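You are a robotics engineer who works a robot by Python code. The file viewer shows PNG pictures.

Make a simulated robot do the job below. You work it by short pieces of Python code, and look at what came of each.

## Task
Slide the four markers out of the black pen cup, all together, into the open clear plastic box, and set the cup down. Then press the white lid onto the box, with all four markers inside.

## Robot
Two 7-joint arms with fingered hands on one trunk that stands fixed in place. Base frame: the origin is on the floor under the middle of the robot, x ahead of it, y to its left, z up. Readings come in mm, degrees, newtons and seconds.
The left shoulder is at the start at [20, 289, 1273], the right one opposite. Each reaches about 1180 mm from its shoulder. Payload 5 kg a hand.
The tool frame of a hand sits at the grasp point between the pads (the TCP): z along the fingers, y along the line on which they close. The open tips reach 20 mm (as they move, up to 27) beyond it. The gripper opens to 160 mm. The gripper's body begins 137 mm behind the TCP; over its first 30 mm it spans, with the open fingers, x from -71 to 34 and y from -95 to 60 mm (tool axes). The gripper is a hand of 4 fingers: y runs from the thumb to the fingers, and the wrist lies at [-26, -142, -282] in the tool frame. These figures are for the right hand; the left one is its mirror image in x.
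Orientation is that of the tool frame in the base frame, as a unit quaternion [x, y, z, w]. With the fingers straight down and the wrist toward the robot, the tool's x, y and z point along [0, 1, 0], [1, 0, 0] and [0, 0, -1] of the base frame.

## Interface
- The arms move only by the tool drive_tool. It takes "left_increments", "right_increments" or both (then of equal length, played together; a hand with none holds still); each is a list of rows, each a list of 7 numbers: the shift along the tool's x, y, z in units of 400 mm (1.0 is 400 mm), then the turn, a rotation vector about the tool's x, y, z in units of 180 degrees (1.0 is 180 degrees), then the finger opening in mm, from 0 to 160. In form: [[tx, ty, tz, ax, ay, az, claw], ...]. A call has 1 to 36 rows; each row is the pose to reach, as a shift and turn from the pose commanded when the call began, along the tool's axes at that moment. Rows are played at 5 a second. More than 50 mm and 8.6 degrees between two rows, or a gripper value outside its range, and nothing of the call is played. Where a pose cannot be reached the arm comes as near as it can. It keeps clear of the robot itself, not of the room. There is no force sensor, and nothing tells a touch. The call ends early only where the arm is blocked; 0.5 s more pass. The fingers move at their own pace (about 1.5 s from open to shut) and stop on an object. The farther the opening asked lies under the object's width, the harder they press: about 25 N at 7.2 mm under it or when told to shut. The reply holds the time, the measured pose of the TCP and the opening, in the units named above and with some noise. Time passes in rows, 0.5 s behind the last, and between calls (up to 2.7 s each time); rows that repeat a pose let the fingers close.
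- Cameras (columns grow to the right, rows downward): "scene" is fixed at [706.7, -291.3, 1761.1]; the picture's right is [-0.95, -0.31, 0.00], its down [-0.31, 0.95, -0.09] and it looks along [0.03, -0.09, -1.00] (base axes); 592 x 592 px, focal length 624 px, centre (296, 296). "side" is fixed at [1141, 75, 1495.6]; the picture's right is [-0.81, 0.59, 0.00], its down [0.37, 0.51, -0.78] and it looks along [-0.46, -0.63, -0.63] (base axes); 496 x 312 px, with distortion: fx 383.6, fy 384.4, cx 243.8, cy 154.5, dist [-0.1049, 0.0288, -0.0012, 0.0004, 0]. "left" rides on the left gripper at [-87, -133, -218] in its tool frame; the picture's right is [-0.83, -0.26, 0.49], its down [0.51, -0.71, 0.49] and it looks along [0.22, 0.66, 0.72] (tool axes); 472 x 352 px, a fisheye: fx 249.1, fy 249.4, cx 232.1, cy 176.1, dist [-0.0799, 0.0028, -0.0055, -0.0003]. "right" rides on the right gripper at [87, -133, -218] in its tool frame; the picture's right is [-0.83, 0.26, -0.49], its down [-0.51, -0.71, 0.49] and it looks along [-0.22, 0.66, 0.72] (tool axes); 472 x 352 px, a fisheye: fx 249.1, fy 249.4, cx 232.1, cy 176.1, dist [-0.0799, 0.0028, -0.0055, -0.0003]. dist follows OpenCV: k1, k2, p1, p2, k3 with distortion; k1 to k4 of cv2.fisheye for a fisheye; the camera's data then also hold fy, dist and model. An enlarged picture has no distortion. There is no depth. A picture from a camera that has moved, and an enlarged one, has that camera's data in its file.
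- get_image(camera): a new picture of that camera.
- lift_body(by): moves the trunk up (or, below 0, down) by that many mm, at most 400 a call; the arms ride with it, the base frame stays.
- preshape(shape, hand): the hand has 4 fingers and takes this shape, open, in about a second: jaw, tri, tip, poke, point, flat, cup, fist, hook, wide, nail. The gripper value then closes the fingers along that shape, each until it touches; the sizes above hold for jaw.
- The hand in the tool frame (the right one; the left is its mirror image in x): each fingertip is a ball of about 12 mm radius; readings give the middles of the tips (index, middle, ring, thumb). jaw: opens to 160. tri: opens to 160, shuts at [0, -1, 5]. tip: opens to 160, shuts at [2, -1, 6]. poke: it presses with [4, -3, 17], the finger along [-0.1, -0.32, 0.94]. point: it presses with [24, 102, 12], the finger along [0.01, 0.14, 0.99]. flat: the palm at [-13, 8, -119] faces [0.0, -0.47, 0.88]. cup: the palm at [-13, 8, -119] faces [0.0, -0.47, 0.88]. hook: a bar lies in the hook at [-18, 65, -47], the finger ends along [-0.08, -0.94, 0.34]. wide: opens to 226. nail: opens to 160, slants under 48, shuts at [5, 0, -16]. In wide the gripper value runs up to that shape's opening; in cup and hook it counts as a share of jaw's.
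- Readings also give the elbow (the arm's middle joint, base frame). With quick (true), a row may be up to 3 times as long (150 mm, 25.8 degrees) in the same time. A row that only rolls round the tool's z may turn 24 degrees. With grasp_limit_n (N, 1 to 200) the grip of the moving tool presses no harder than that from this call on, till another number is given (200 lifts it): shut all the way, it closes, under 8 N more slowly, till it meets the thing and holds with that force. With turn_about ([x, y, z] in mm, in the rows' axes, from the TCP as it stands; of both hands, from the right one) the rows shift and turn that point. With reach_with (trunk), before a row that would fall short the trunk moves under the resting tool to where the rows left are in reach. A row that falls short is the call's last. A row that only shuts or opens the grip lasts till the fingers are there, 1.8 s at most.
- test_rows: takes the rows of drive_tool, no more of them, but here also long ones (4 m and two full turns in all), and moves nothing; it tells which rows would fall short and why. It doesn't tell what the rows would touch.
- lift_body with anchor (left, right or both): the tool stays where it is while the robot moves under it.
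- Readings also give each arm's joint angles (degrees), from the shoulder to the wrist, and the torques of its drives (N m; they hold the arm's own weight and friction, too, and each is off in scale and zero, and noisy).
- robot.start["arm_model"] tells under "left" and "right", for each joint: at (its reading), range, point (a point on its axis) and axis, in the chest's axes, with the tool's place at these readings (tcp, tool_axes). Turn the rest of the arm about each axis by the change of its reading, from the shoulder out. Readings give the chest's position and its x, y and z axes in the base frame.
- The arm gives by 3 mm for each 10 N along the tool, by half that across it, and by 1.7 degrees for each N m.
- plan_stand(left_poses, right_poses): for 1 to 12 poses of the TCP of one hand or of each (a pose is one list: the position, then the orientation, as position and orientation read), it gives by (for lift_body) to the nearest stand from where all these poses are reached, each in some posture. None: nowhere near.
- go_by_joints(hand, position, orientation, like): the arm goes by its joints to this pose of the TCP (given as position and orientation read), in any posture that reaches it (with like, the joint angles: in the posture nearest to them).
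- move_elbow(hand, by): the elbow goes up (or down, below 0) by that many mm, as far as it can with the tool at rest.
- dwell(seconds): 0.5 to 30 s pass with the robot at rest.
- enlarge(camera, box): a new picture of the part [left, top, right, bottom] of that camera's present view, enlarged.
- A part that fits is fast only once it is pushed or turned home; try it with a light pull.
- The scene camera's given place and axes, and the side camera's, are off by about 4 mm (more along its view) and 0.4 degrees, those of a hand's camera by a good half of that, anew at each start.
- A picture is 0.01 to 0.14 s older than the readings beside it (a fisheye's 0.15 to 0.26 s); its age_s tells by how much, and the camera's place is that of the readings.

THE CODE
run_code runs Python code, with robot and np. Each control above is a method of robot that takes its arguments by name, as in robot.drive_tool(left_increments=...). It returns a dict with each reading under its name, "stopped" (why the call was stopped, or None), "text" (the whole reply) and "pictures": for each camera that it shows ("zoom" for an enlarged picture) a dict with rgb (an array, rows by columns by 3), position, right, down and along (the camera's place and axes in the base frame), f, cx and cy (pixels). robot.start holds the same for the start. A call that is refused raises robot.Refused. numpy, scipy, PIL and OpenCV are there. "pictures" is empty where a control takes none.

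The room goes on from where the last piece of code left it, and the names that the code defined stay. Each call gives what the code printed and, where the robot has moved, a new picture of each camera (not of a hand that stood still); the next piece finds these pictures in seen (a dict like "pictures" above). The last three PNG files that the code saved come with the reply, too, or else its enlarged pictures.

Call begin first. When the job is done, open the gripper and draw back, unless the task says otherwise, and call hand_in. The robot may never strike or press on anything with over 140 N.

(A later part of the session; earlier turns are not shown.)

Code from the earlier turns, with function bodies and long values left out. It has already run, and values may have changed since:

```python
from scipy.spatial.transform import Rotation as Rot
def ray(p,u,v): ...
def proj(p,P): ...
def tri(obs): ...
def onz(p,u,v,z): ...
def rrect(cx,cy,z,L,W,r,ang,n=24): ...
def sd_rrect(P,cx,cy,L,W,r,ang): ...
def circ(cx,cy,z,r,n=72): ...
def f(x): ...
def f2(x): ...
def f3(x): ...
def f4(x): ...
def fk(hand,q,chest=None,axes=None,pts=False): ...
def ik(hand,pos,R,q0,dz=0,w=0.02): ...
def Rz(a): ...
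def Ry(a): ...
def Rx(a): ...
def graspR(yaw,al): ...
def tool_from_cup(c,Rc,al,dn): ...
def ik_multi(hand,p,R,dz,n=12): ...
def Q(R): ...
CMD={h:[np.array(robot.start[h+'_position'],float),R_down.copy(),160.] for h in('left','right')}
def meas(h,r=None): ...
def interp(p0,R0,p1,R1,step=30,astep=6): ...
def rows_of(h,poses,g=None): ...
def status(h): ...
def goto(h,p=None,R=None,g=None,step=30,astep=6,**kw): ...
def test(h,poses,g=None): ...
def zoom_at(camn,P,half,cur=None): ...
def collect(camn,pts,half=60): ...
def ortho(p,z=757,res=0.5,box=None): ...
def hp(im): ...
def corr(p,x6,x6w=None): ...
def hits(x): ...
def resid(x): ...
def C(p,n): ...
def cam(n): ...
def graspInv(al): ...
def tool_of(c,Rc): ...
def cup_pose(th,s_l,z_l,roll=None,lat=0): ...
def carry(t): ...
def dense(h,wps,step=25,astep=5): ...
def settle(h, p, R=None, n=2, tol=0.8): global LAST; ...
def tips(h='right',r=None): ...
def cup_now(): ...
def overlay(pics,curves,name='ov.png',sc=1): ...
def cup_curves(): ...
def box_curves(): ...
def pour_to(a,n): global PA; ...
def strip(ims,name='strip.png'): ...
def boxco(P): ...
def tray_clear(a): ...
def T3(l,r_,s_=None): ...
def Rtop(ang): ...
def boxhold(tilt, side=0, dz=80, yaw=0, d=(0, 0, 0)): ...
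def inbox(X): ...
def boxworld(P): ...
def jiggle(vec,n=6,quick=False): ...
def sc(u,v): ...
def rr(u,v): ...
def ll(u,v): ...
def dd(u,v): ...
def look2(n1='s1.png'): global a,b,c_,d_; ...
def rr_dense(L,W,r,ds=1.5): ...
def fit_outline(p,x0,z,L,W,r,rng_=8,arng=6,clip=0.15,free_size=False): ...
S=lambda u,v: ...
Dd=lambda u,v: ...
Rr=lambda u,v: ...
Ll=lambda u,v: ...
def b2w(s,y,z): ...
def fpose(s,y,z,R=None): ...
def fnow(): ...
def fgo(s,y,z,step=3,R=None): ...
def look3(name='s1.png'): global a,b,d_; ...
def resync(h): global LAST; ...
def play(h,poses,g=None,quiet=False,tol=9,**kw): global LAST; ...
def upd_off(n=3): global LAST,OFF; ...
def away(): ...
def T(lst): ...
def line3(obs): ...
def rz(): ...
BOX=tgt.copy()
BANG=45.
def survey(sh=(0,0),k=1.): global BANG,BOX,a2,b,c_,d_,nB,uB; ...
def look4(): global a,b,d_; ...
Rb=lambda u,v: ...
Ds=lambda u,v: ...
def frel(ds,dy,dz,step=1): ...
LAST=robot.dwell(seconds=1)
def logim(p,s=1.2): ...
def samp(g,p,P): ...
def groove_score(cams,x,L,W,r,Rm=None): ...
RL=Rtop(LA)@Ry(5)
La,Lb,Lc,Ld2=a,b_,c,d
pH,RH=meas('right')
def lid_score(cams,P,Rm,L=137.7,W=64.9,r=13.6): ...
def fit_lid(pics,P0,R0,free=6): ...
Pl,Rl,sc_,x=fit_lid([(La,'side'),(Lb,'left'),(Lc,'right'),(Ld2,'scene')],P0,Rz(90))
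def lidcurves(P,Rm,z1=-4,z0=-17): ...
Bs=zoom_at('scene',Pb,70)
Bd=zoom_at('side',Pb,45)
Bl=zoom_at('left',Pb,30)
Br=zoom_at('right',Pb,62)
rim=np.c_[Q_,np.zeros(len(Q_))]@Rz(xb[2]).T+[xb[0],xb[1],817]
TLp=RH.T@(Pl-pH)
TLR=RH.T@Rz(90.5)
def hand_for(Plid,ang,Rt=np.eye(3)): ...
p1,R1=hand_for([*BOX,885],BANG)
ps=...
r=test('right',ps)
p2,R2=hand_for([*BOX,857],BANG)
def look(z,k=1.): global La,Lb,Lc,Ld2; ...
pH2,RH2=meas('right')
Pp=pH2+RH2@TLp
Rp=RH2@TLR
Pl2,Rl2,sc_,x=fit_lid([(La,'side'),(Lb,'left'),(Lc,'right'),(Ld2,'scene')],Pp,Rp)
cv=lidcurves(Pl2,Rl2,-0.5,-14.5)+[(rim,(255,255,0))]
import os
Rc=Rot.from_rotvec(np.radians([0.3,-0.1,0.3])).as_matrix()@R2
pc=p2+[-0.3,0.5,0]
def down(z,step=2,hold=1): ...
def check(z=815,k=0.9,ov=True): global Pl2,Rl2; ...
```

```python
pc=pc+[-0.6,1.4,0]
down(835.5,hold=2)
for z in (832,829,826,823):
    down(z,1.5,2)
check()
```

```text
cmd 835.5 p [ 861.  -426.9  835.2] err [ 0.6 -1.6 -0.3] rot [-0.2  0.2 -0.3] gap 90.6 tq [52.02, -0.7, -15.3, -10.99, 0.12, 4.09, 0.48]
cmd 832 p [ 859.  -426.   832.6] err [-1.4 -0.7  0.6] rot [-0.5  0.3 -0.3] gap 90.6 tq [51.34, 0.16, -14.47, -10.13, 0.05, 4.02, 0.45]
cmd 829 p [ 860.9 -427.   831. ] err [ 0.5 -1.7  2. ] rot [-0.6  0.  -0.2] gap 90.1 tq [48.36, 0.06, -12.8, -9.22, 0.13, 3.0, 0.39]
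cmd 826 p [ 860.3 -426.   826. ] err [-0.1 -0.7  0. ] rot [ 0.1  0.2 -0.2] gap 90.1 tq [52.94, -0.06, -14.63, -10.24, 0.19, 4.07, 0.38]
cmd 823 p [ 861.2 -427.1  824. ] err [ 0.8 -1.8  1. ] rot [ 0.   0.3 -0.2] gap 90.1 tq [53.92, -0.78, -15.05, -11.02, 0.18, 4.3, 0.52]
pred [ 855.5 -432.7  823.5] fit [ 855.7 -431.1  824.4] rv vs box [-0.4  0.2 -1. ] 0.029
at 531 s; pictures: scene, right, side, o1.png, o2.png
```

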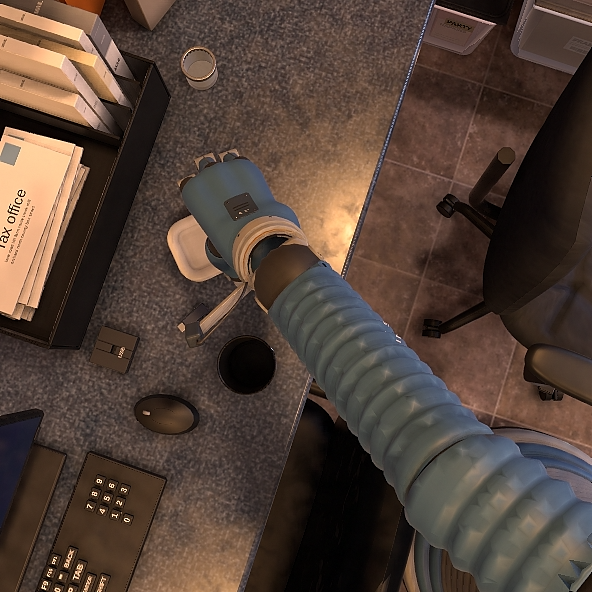

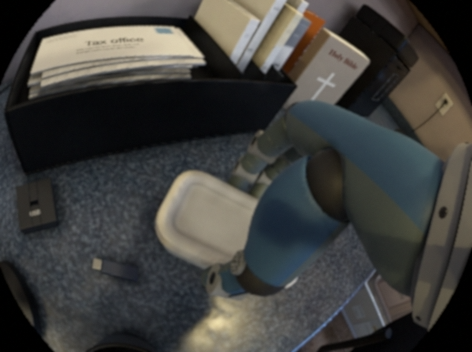

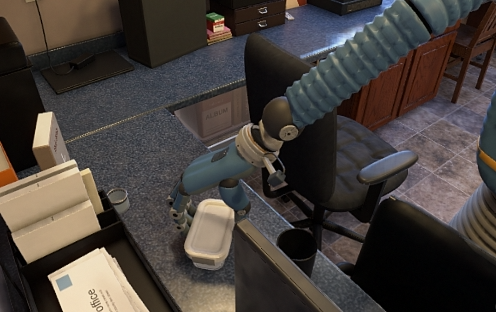

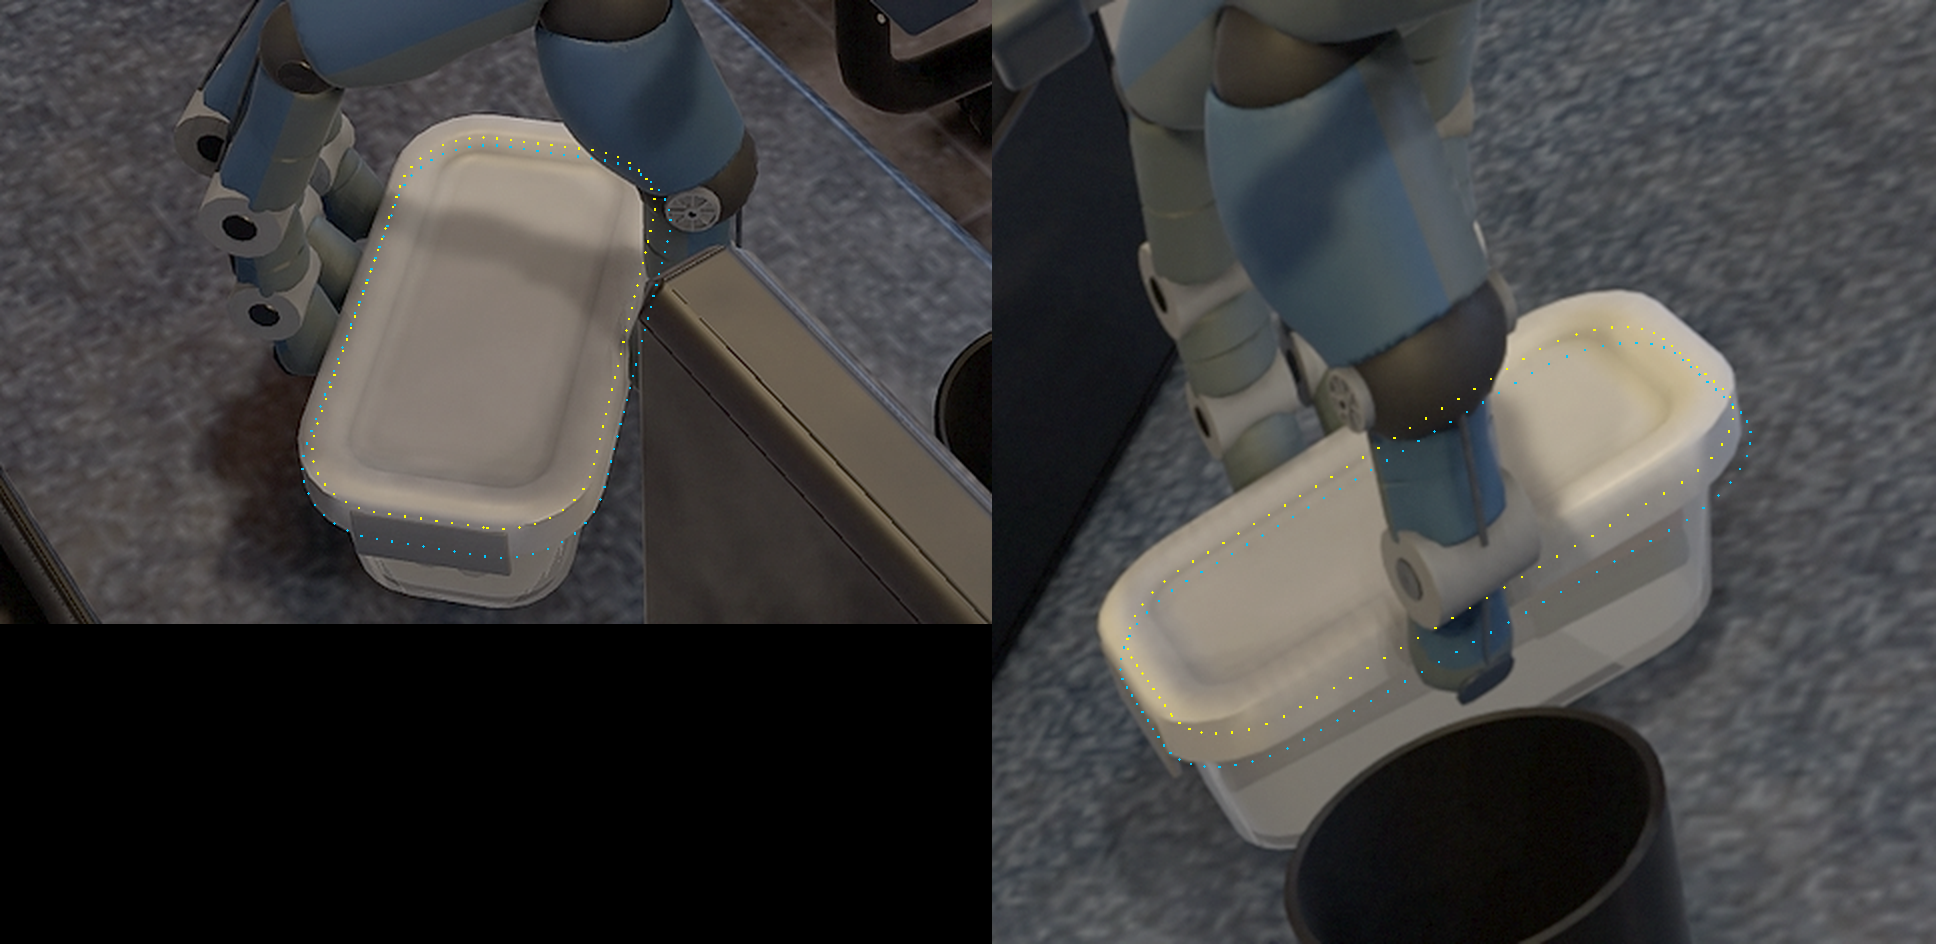

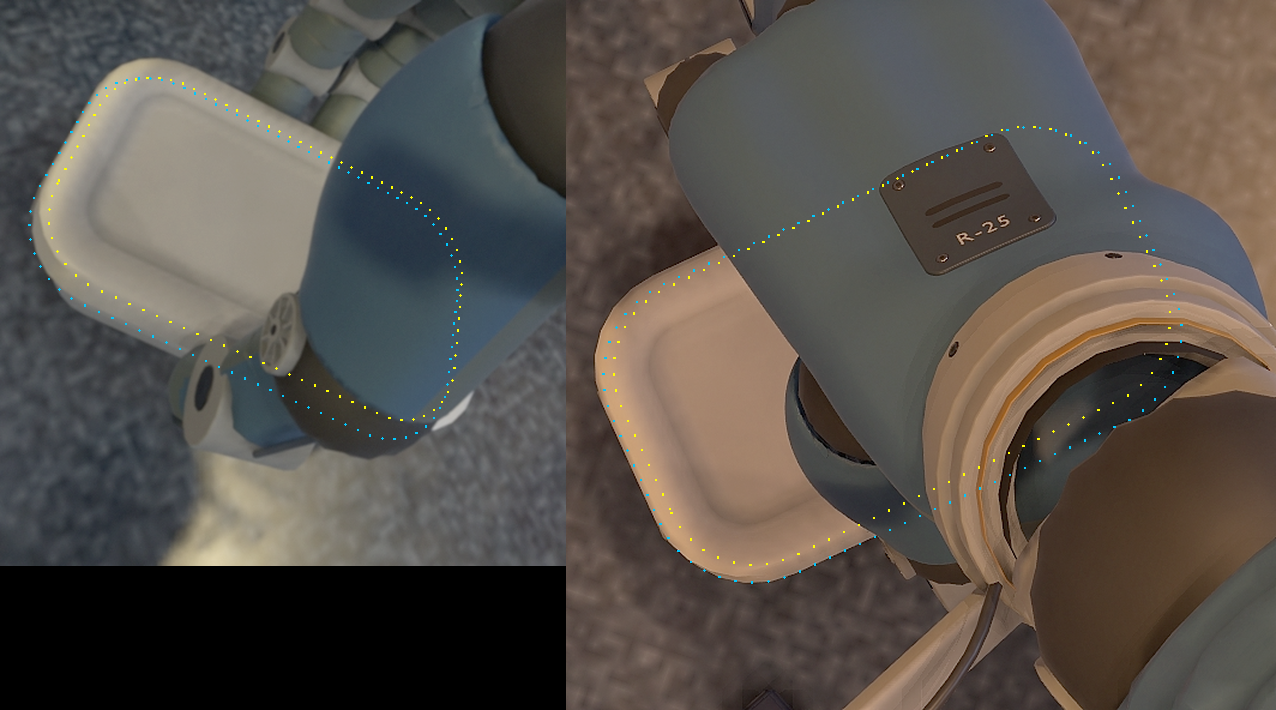

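```python
for z in (821,819,817,815,813,811):
    down(z,1.0,2)
    if meas('right')[0][2]-z>5: break
check()
```

```text
cmd 821 p [ 860.2 -425.7  822.1] err [-0.2 -0.4  1.1] rot [-0.   0.  -0.2] gap 90.1 tq [50.54, -1.25, -13.59, -9.52, 0.18, 3.68, 0.37]
cmd 819 p [ 860.3 -425.8  821.7] err [-0.1 -0.5  2.7] rot [-0.2 -0.1 -0.2] gap 90.1 tq [48.07, 0.48, -13.2, -9.2, 0.11, 3.09, 0.34]
cmd 817 p [ 860.3 -426.5  822.3] err [-0.1 -1.2  5.3] rot [-0.2 -0.1 -0.2] gap 90.1 tq [45.61, -0.76, -11.91, -8.53, 0.07, 2.8, 0.36]
pred [ 854.6 -432.1  821.8] fit [ 855.4 -431.9  821.6] rv vs box [-1. -0. -1.] 0.027
at 534 s; pictures: scene, side, o1.png, o2.png
```

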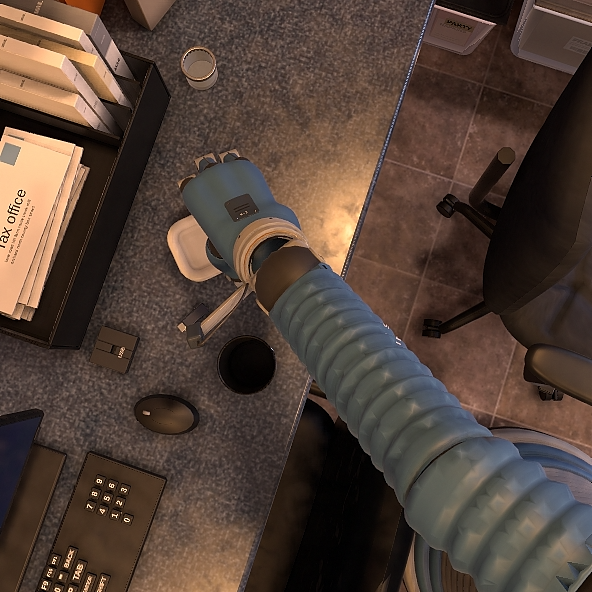

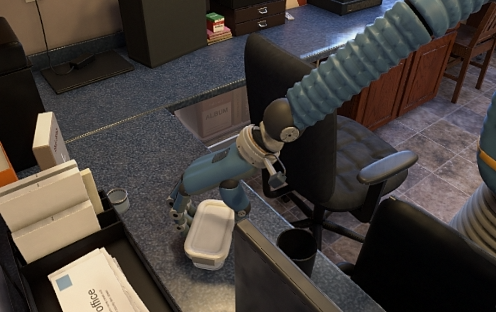

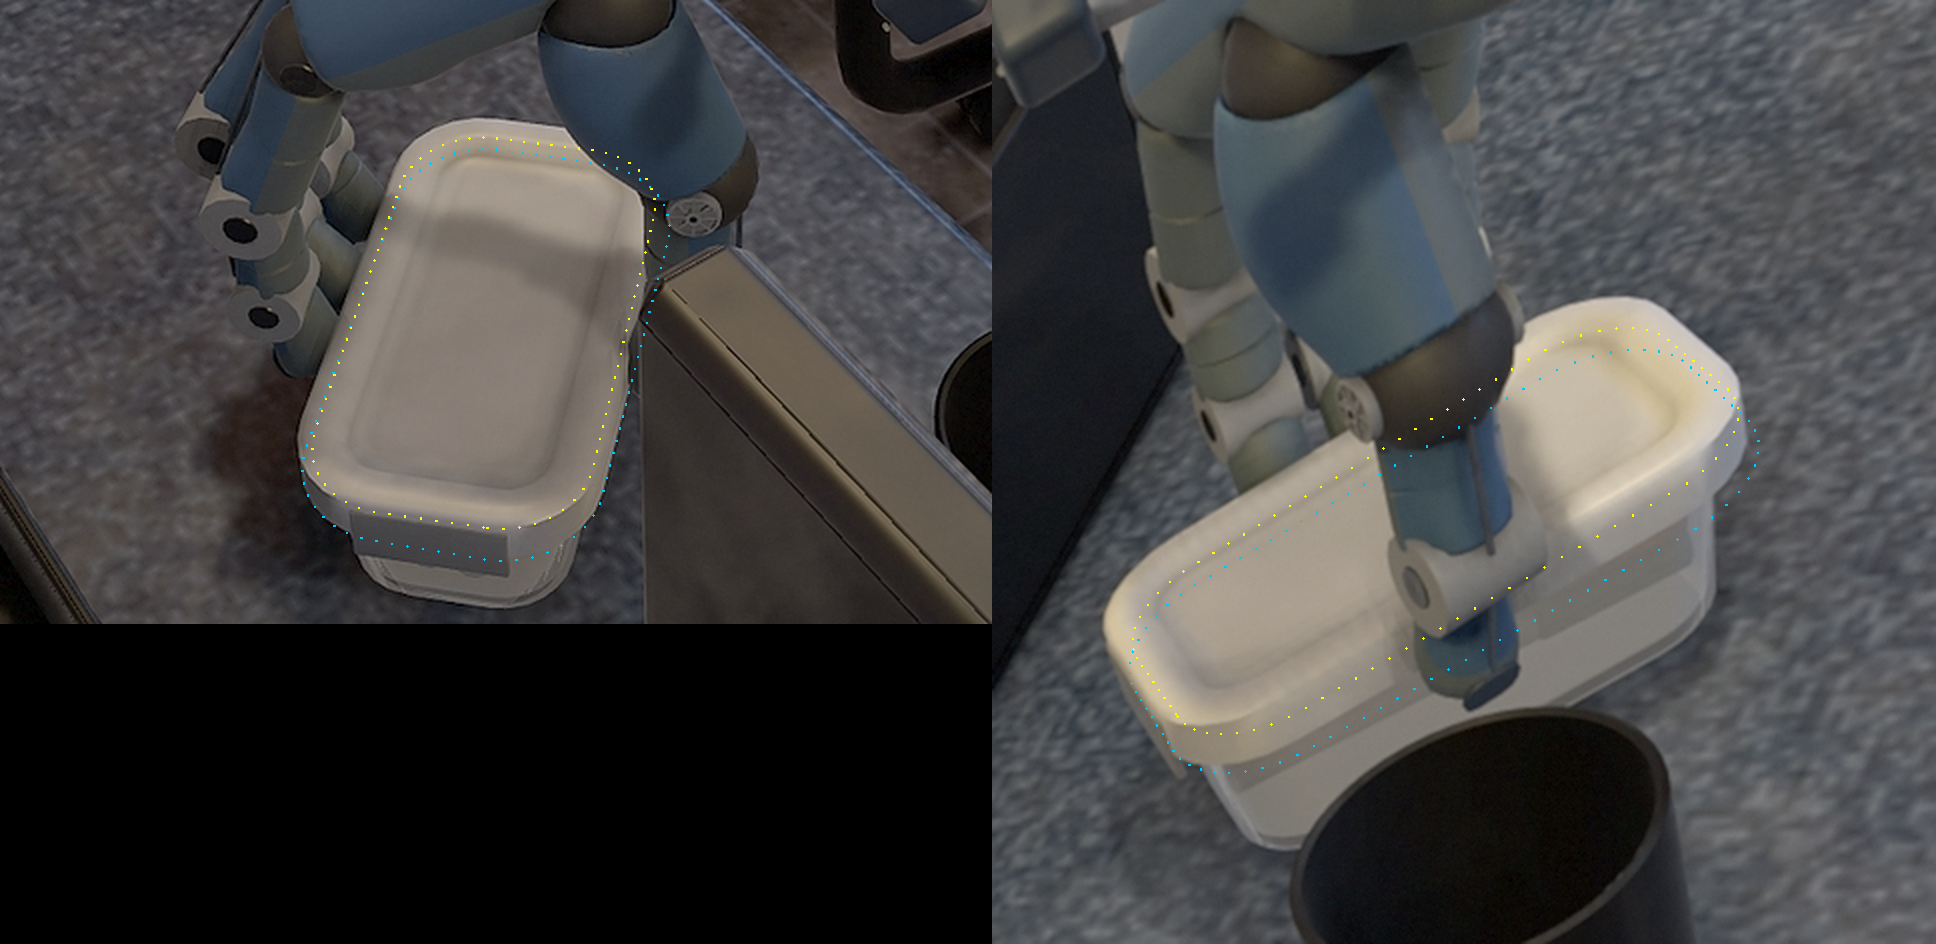

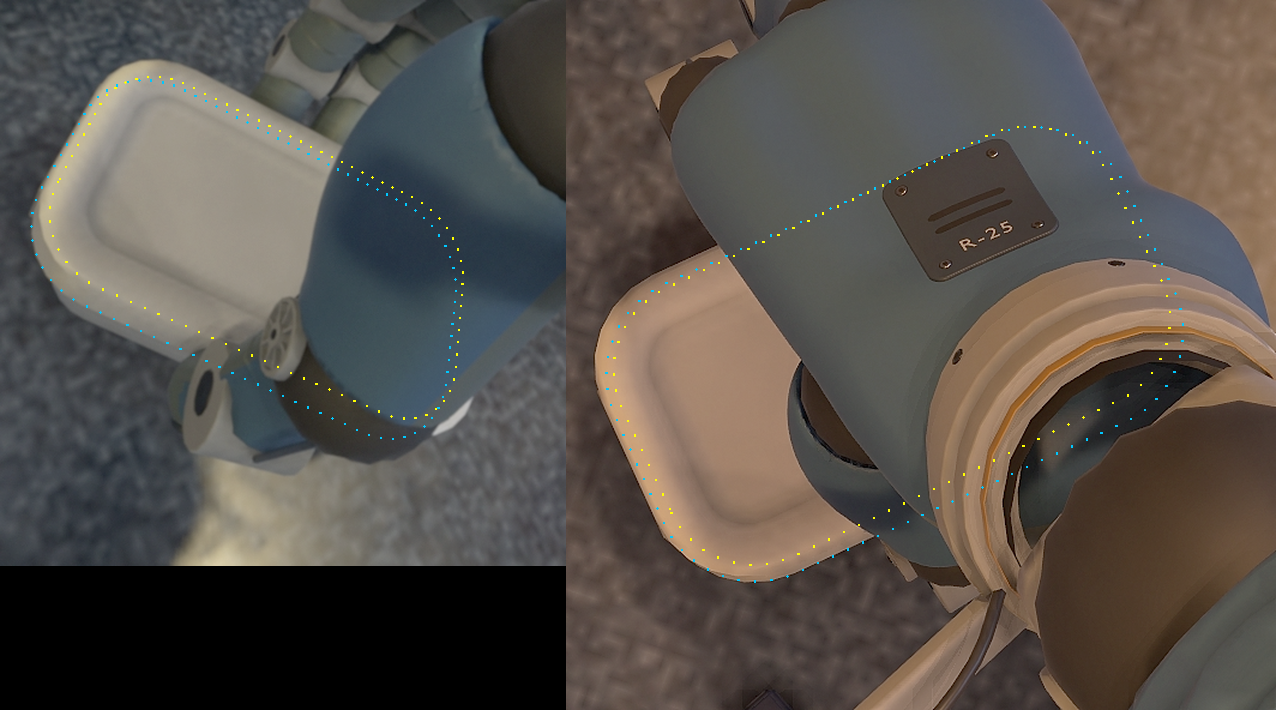

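```python
for z in (815,813,811,809):
    down(z,1.0,2)
    print(LAST['right_fingertips'])
check()
```

```text
cmd 815 p [ 860.7 -426.8  822. ] err [ 0.3 -1.5  7. ] rot [-0.2 -0.1 -0.2] gap 90.0 tq [44.83, 0.26, -10.1, -8.42, 0.03, 2.85, 0.12]
[[10.8, 57.1, 5.2], [-18.4, 58.6, 5.3], [-47.4, 58.3, 0.2], [0.3, -61.6, 3.9]]
cmd 813 p [ 861.9 -426.7  822. ] err [ 1.5 -1.4  9. ] rot [-0.2 -0.1 -0.2] gap 90.1 tq [41.3, 0.88, -9.47, -8.11, -0.03, 2.4, 0.22]
[[10.8, 57.1, 5.2], [-18.9, 56.2, 5.1], [-47.4, 58.3, 0.2], [0.3, -61.6, 3.9]]
cmd 811 p [ 862.2 -426.8  821.5] err [ 1.8 -1.5 10.5] rot [-0.1 -0.  -0.1] gap 90.1 tq [39.36, 0.74, -8.44, -7.16, -0.24, 2.23, 0.24]
[[10.8, 57.1, 5.2], [-19.7, 57.3, 4.9], [-47.8, 56.9, 0.2], [0.3, -61.6, 3.9]]
cmd 809 p [ 861.6 -425.7  821.3] err [ 1.2 -0.4 12.3] rot [-0.   0.  -0.1] gap 90.1 tq [37.65, -0.1, -8.5, -6.99, -0.04, 2.47, 0.27]
[[10.8, 57.1, 5.2], [-20.1, 57.0, 7.0], [-47.8, 56.9, 0.2], [0.3, -61.6, 3.9]]
pred [ 855.9 -431.3  820.8] fit [ 855.7 -431.8  822.3] rv vs box [-1.5  0.  -0.9] 0.031
at 538 s; pictures: scene, side, o1.png, o2.png
```

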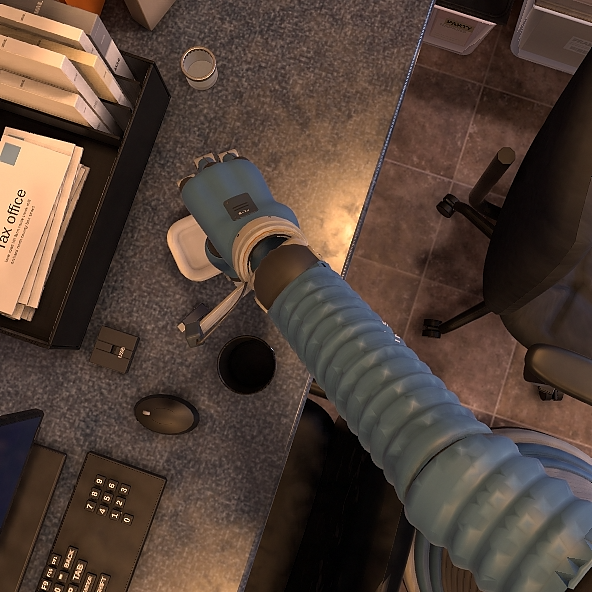

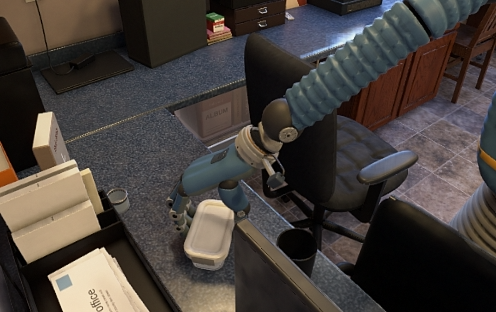

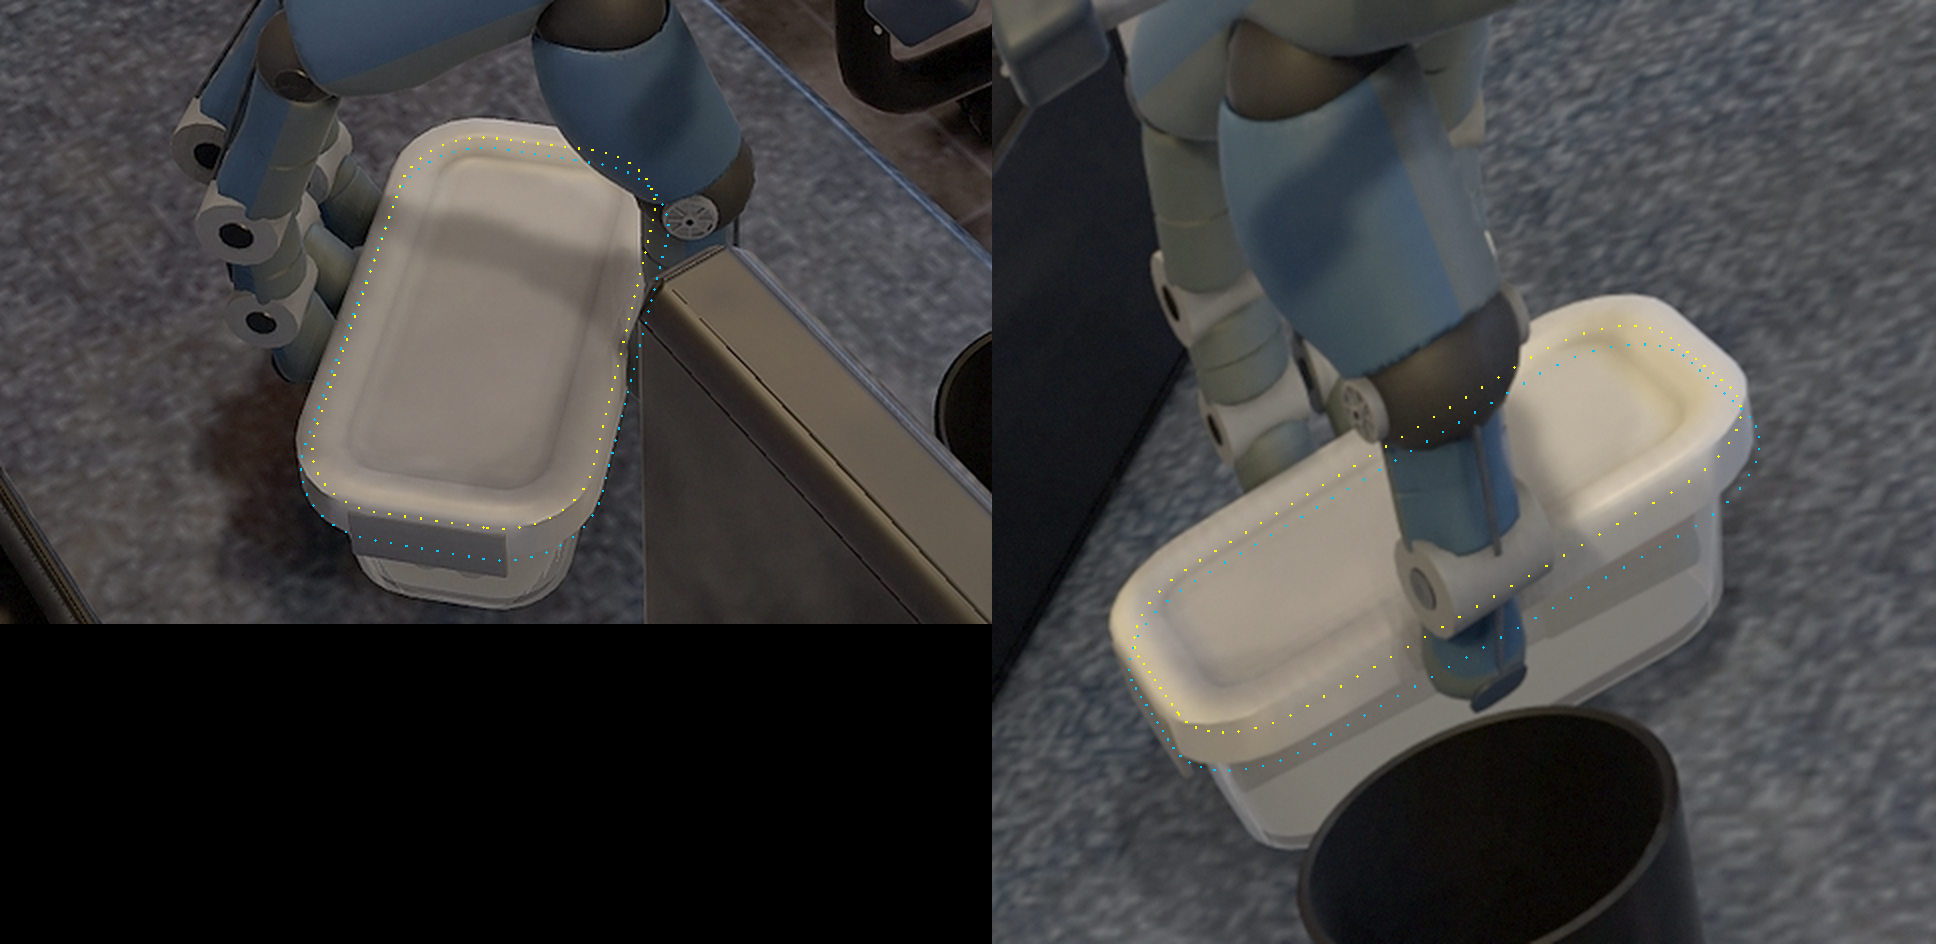

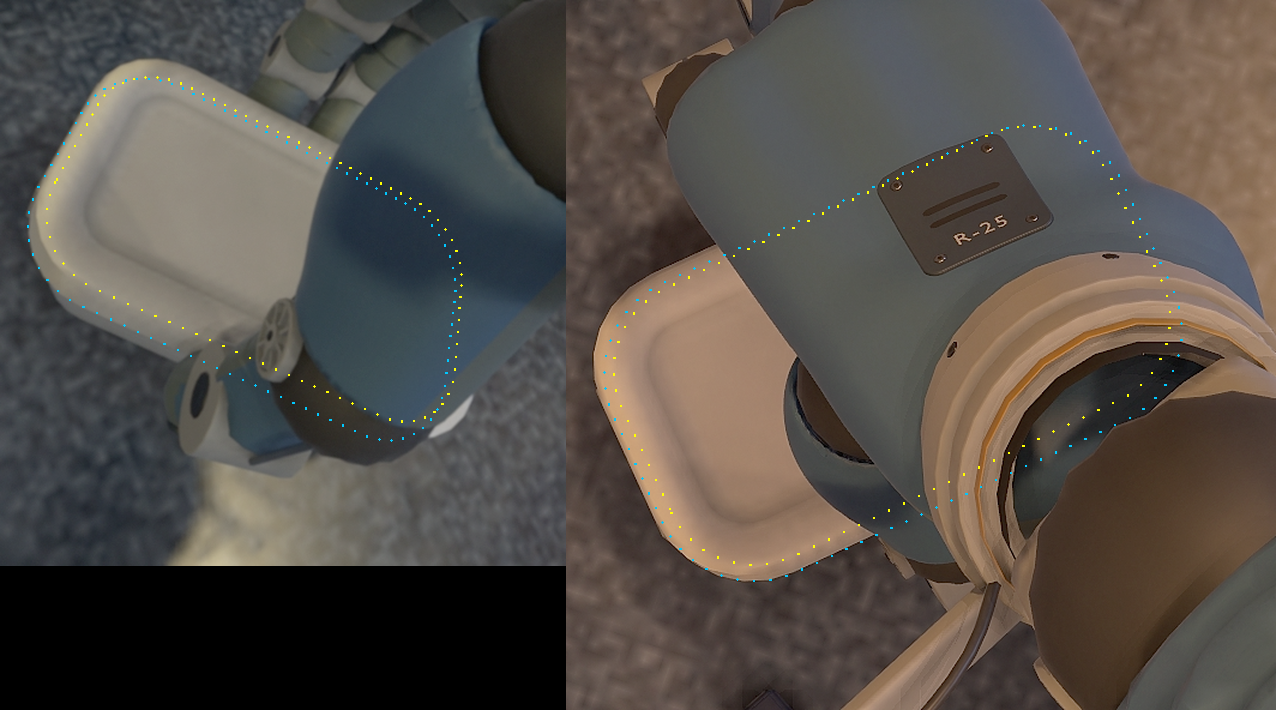

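```python
down(821.5,1.5,2)
for g in (94,100,115,130):
    goto('right',g=g,quiet=True)
goto('right',np.r_[pc[:2],880],Rc,step=10)
goto('right',[790,-560,960],Rtop(70),step=22,astep=4)
robot.dwell(seconds=1)
def ref():
    P=[*BOX,800]
    return [zoom_at('side',P,42),zoom_at('left',P,30),zoom_at('right',P,62),zoom_at('scene',P,66)]
RA=ref()
Pl3,Rl3,sc_,x=fit_lid(list(zip(RA,['side','left','right','scene'])),np.r_[BOX,822],Rz(BANG));print(np.round(Pl3,1),np.round(np.degrees(Rot.from_matrix(Rz(BANG).T@Rl3).as_rotvec()),1),sc_)
overlay([(RA[0],'side'),(RA[1],'left')],[],'o1.png',2)
overlay([(RA[2],'right'),(RA[3],'scene')],[],'o2.png',1.6)
```

```text
cmd 821.5 p [ 860.7 -426.4  821.7] err [ 0.3 -1.1  0.2] rot [-0.   0.1 -0.2] gap 90.2 tq [51.94, -1.18, -13.65, -9.85, 0.09, 3.49, 0.35]
right p [ 860.2 -426.2  879.5] err [-0.2 -0.9 -0.5] rot err [-0.04, 0.13, -0.19] gap 128.7 q [112.9, -14.5, -30.4, 79.1, 37.2, -11.4, 21.9] elbow [433.2, -191.6, 1420.1] t 544.6 stop None
right p [ 789.  -562.4  960.7] err [-1.  -2.4  0.7] rot err [0.0, -0.0, 0.05] gap 128.7 q [131.9, 17.2, -13.9, 88.5, 11.5, -3.7, -13.4] elbow [359.3, -430.3, 1536.3] t 547.2 stop None
[ 854.6 -431.7  822.2] [ 0.1 -0.1 -1.2] 0.03836100548505783
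at 548 s; pictures: scene, right, side, o1.png, o2.png
```

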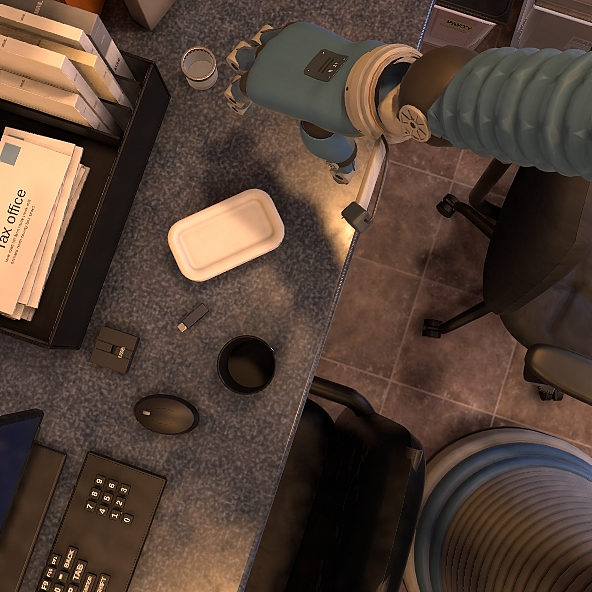

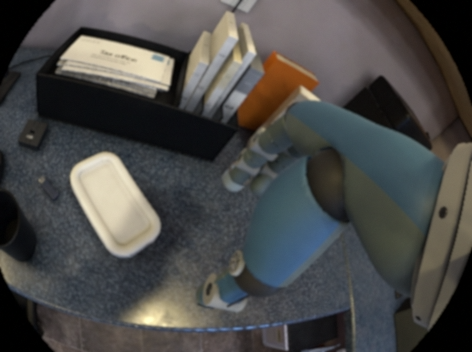

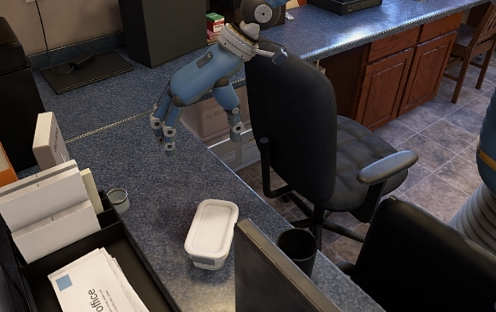

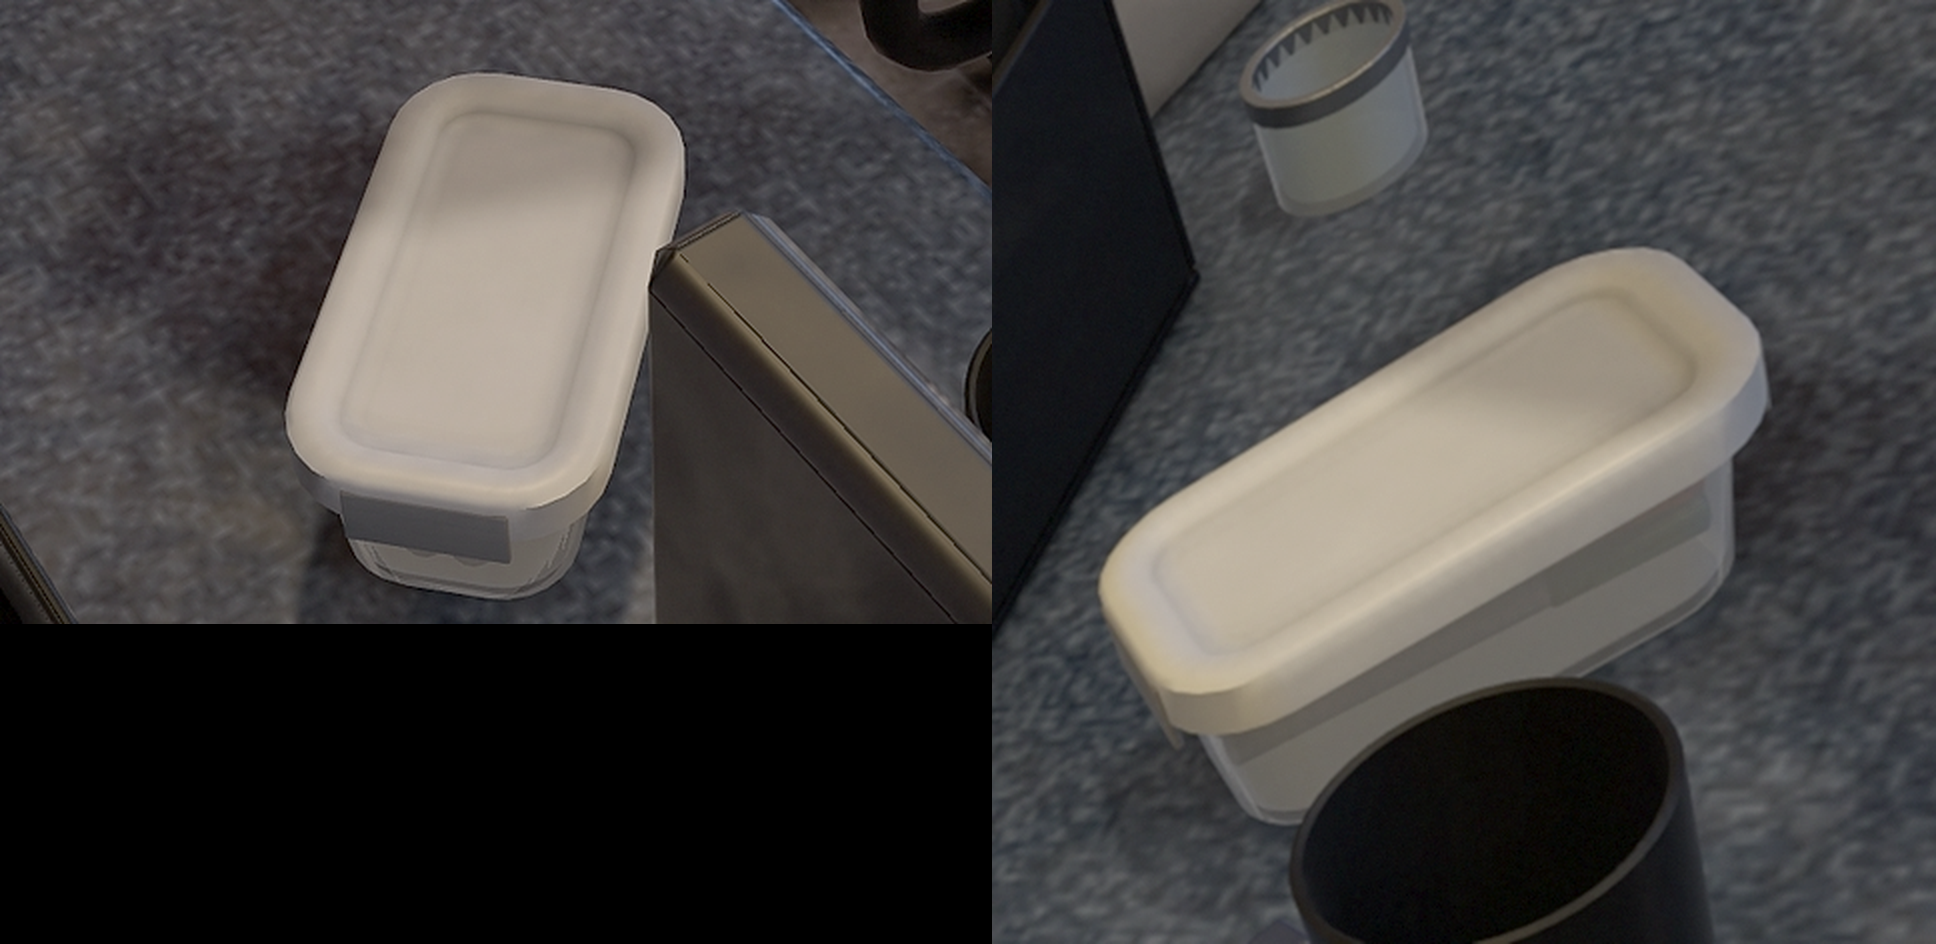

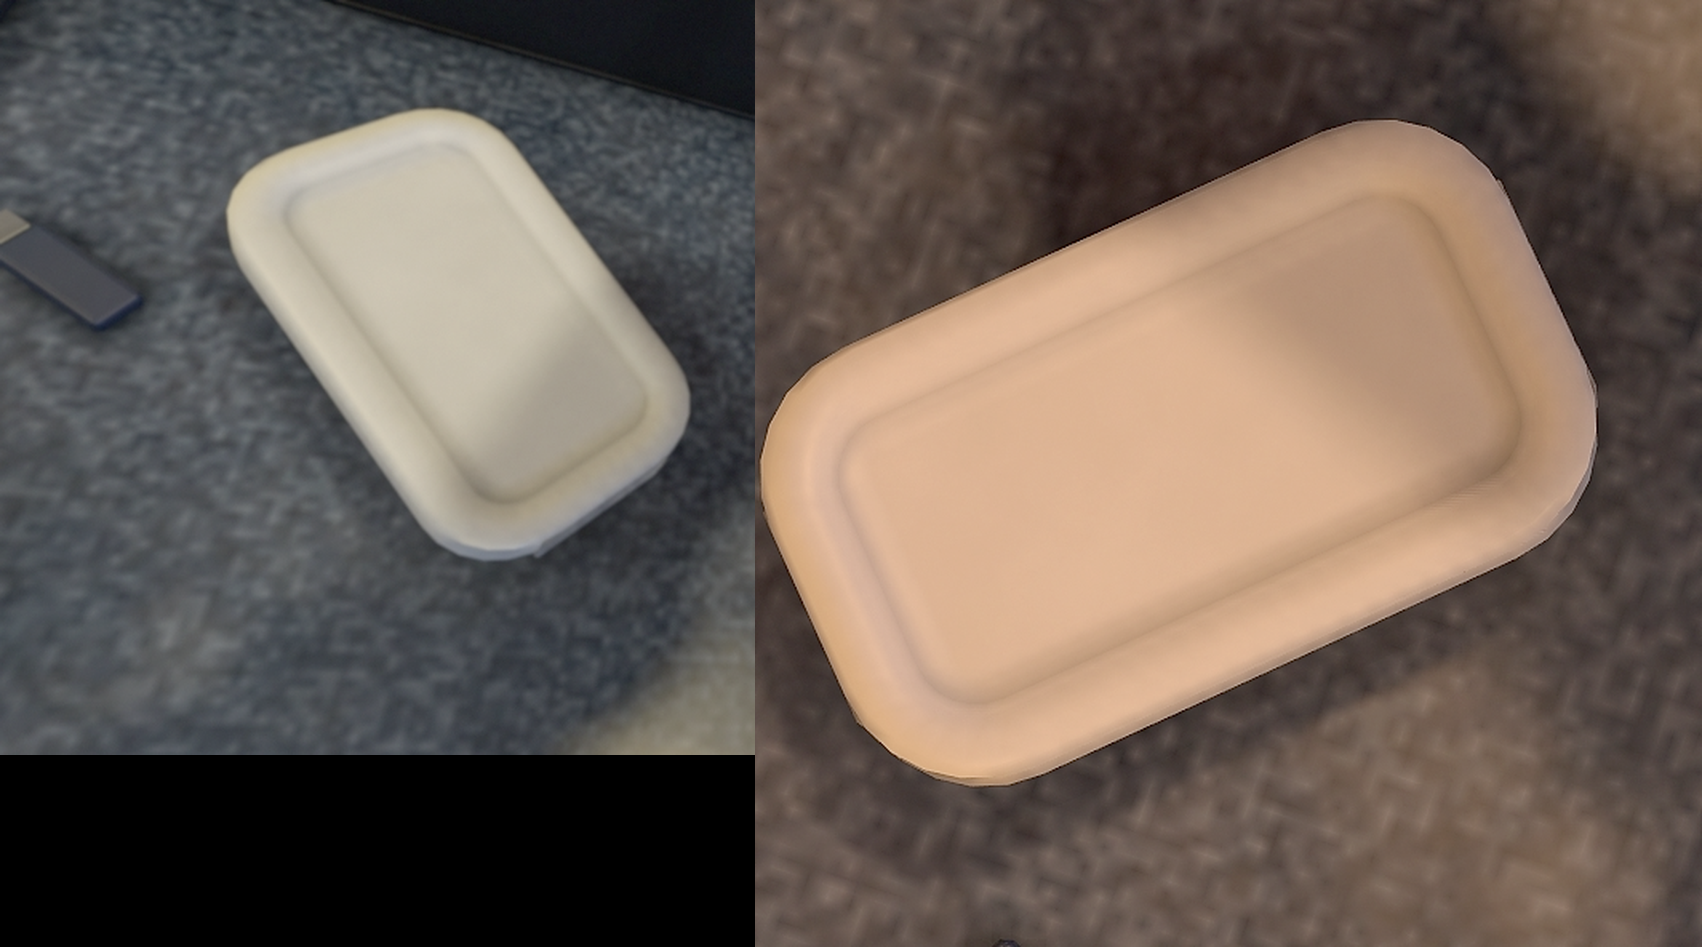

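```python
AM=robot.start['arm_model']['right']
print(AM if len(str(AM))<2500 else str(AM)[:2500])
print([k for k in LAST.keys()])
```

```text
{'at': [170.69, 39.34, -17.2, 112.24, -48.71, -15.64, 6.51], 'range': [[-66.0, 170.0], [-23.0, 147.0], [-147.0, 147.0], [2.0, 144.0], [-164.0, 164.0], [-115.0, 115.0], [-172.0, 172.0]], 'point': [[11.1, -203.3, 1.8], [11.1, -284.1, 2.1], [27.1, -368.8, 105.0], [96.3, -574.3, 333.4], [218.0, -594.1, 274.6], [442.9, -586.8, 106.9], [476.6, -587.1, 63.4]], 'axis': [[0.0, -1.0, 0.0039], [0.9879, -0.0006, -0.1549], [0.1198, -0.631, 0.7665], [0.3859, 0.7409, 0.5497], [0.8013, 0.026, -0.5977], [0.0888, -0.9932, 0.0758], [0.6122, -0.0056, -0.7907]], 'slides': [False, False, False, False, False, False, False], 'tcp': [589.1, -562.3, -173.3], 'tool_axes': [[0.0009, 1.0, -0.0064], [0.9999, -0.0008, 0.0131], [0.0131, -0.0064, -0.9999]]}
['stopped', 'text', 'clock', 'left_position', 'left_orientation', 'left_finger_gap', 'left_shape', 'left_fingertips', 'left_joint angles', 'left_joint torques', 'left_elbow', 'right_position', 'right_orientation', 'right_finger_gap', 'right_shape', 'right_fingertips', 'right_joint angles', 'right_joint torques', 'right_elbow', "right joints allow a turn about the tool's z of", 'trunk travel left (down, up)', 'chest position', 'chest axes', 'pictures']
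at 548 s; pictures: none, as the robot has not moved
```

```python
def jac(q):
    R=np.eye(3);t=np.zeros(3);ax=[];pt=[]
    for a,p,d in zip(np.array(AM['axis']),np.array(AM['point']),np.radians(np.array(q)-AM['at'])):
        A=R@a;P=R@p+t;ax.append(A);pt.append(P)
        Rj=Rot.from_rotvec(A/np.linalg.norm(A)*d).as_matrix();R=Rj@R;t=Rj@(t-P)+P
    tcp=R@np.array(AM['tcp'])+t
    return np.array([np.cross(a,tcp-p) for a,p in zip(ax,pt)])/1000
J=jac([104,-14,-31,76,38,-8,22]);print(np.round(J,2))
dt=np.array([37.65,-0.1,-8.5,-6.99,-0.04,2.47,0.27])-np.array([53.5,-0.5,-15,-11,0.15,4.2,0.45])
print('F on hand',np.round(np.linalg.lstsq(J,-dt,rcond=None)[0],1))
BOX=Pl3[:2].copy();BANG=43.3;uB=Rz(BANG)[:,0];nB=Rz(BANG)[:,1]
RPr=Rtop(BANG)@Ry(5)
cop=np.array([-12,7,6])
def press_p(s=0): return np.r_[BOX,0]+s*uB-RPr@cop
pc=press_p();Rc=RPr
goto('right',np.r_[pc[:2],910],Rc,g=14,step=22,astep=4)
goto('right',np.r_[pc[:2],858],Rc,g=14,step=10)
print(np.round(tips(),1))
TQ=[]
for z in (852,848,846):
    down(z,1.5,2);TQ.append(LAST['right_joint torques'])
look(825,0.9);overlay([(La,'side'),(Lb,'left')],[],'o1.png',1.6)
```

```text
[[ 0.5  0.   0.8]
 [-0.1 -0.7 -0. ]
 [-0.1  0.7 -0.3]
 [-0.6 -0.2 -0.3]
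 [ 0.1  0.1  0. ]
 [ 0.3 -0.1  0.1]
 [ 0.1  0.   0. ]]
F on hand [-4.9  0.7 22.3]
right p [ 857.3 -418.5  909. ] err [-0.8  0.2 -1. ] rot err [0.06, 0.09, 0.29] gap 15.1 q [115.1, -17.1, -32.4, 80.8, 40.3, -14.0, 20.0] elbow [421.8, -174.1, 1435.8] t 551.3 stop None
right p [ 858.2 -419.4  857.7] err [ 0.1 -0.7 -0.3] rot err [0.06, 0.09, 0.29] gap 15.1 q [110.5, -16.1, -31.7, 78.8, 40.5, -10.8, 21.0] elbow [438.8, -182.0, 1402.6] t 553.0 stop None
[[ 879.5 -425.1  852.3]
 [ 857.5 -446.1  849.2]
 [ 838.2 -467.   852.3]
 [ 844.1 -404.4  853.6]]
cmd 852 p [ 857.6 -420.1  852.4] err [-0.5 -1.4  0.4] rot [0.1 0.1 0.3] gap 15.1 tq [52.68, 1.02, -15.25, -11.96, 0.11, 3.96, 0.36]
cmd 848 p [ 857.6 -418.9  846.9] err [-0.5 -0.2 -1.1] rot [-0.   0.1  0.3] gap 15.1 tq [52.93, -0.91, -15.11, -10.76, 0.16, 4.1, 0.3]
cmd 846 p [ 857.7 -420.3  846.5] err [-0.4 -1.6  0.5] rot [0.1 0.1 0.3] gap 15.1 tq [52.28, -0.54, -14.93, -10.33, 0.13, 4.04, 0.4]
at 557 s; pictures: scene, right, side, o1.png
```

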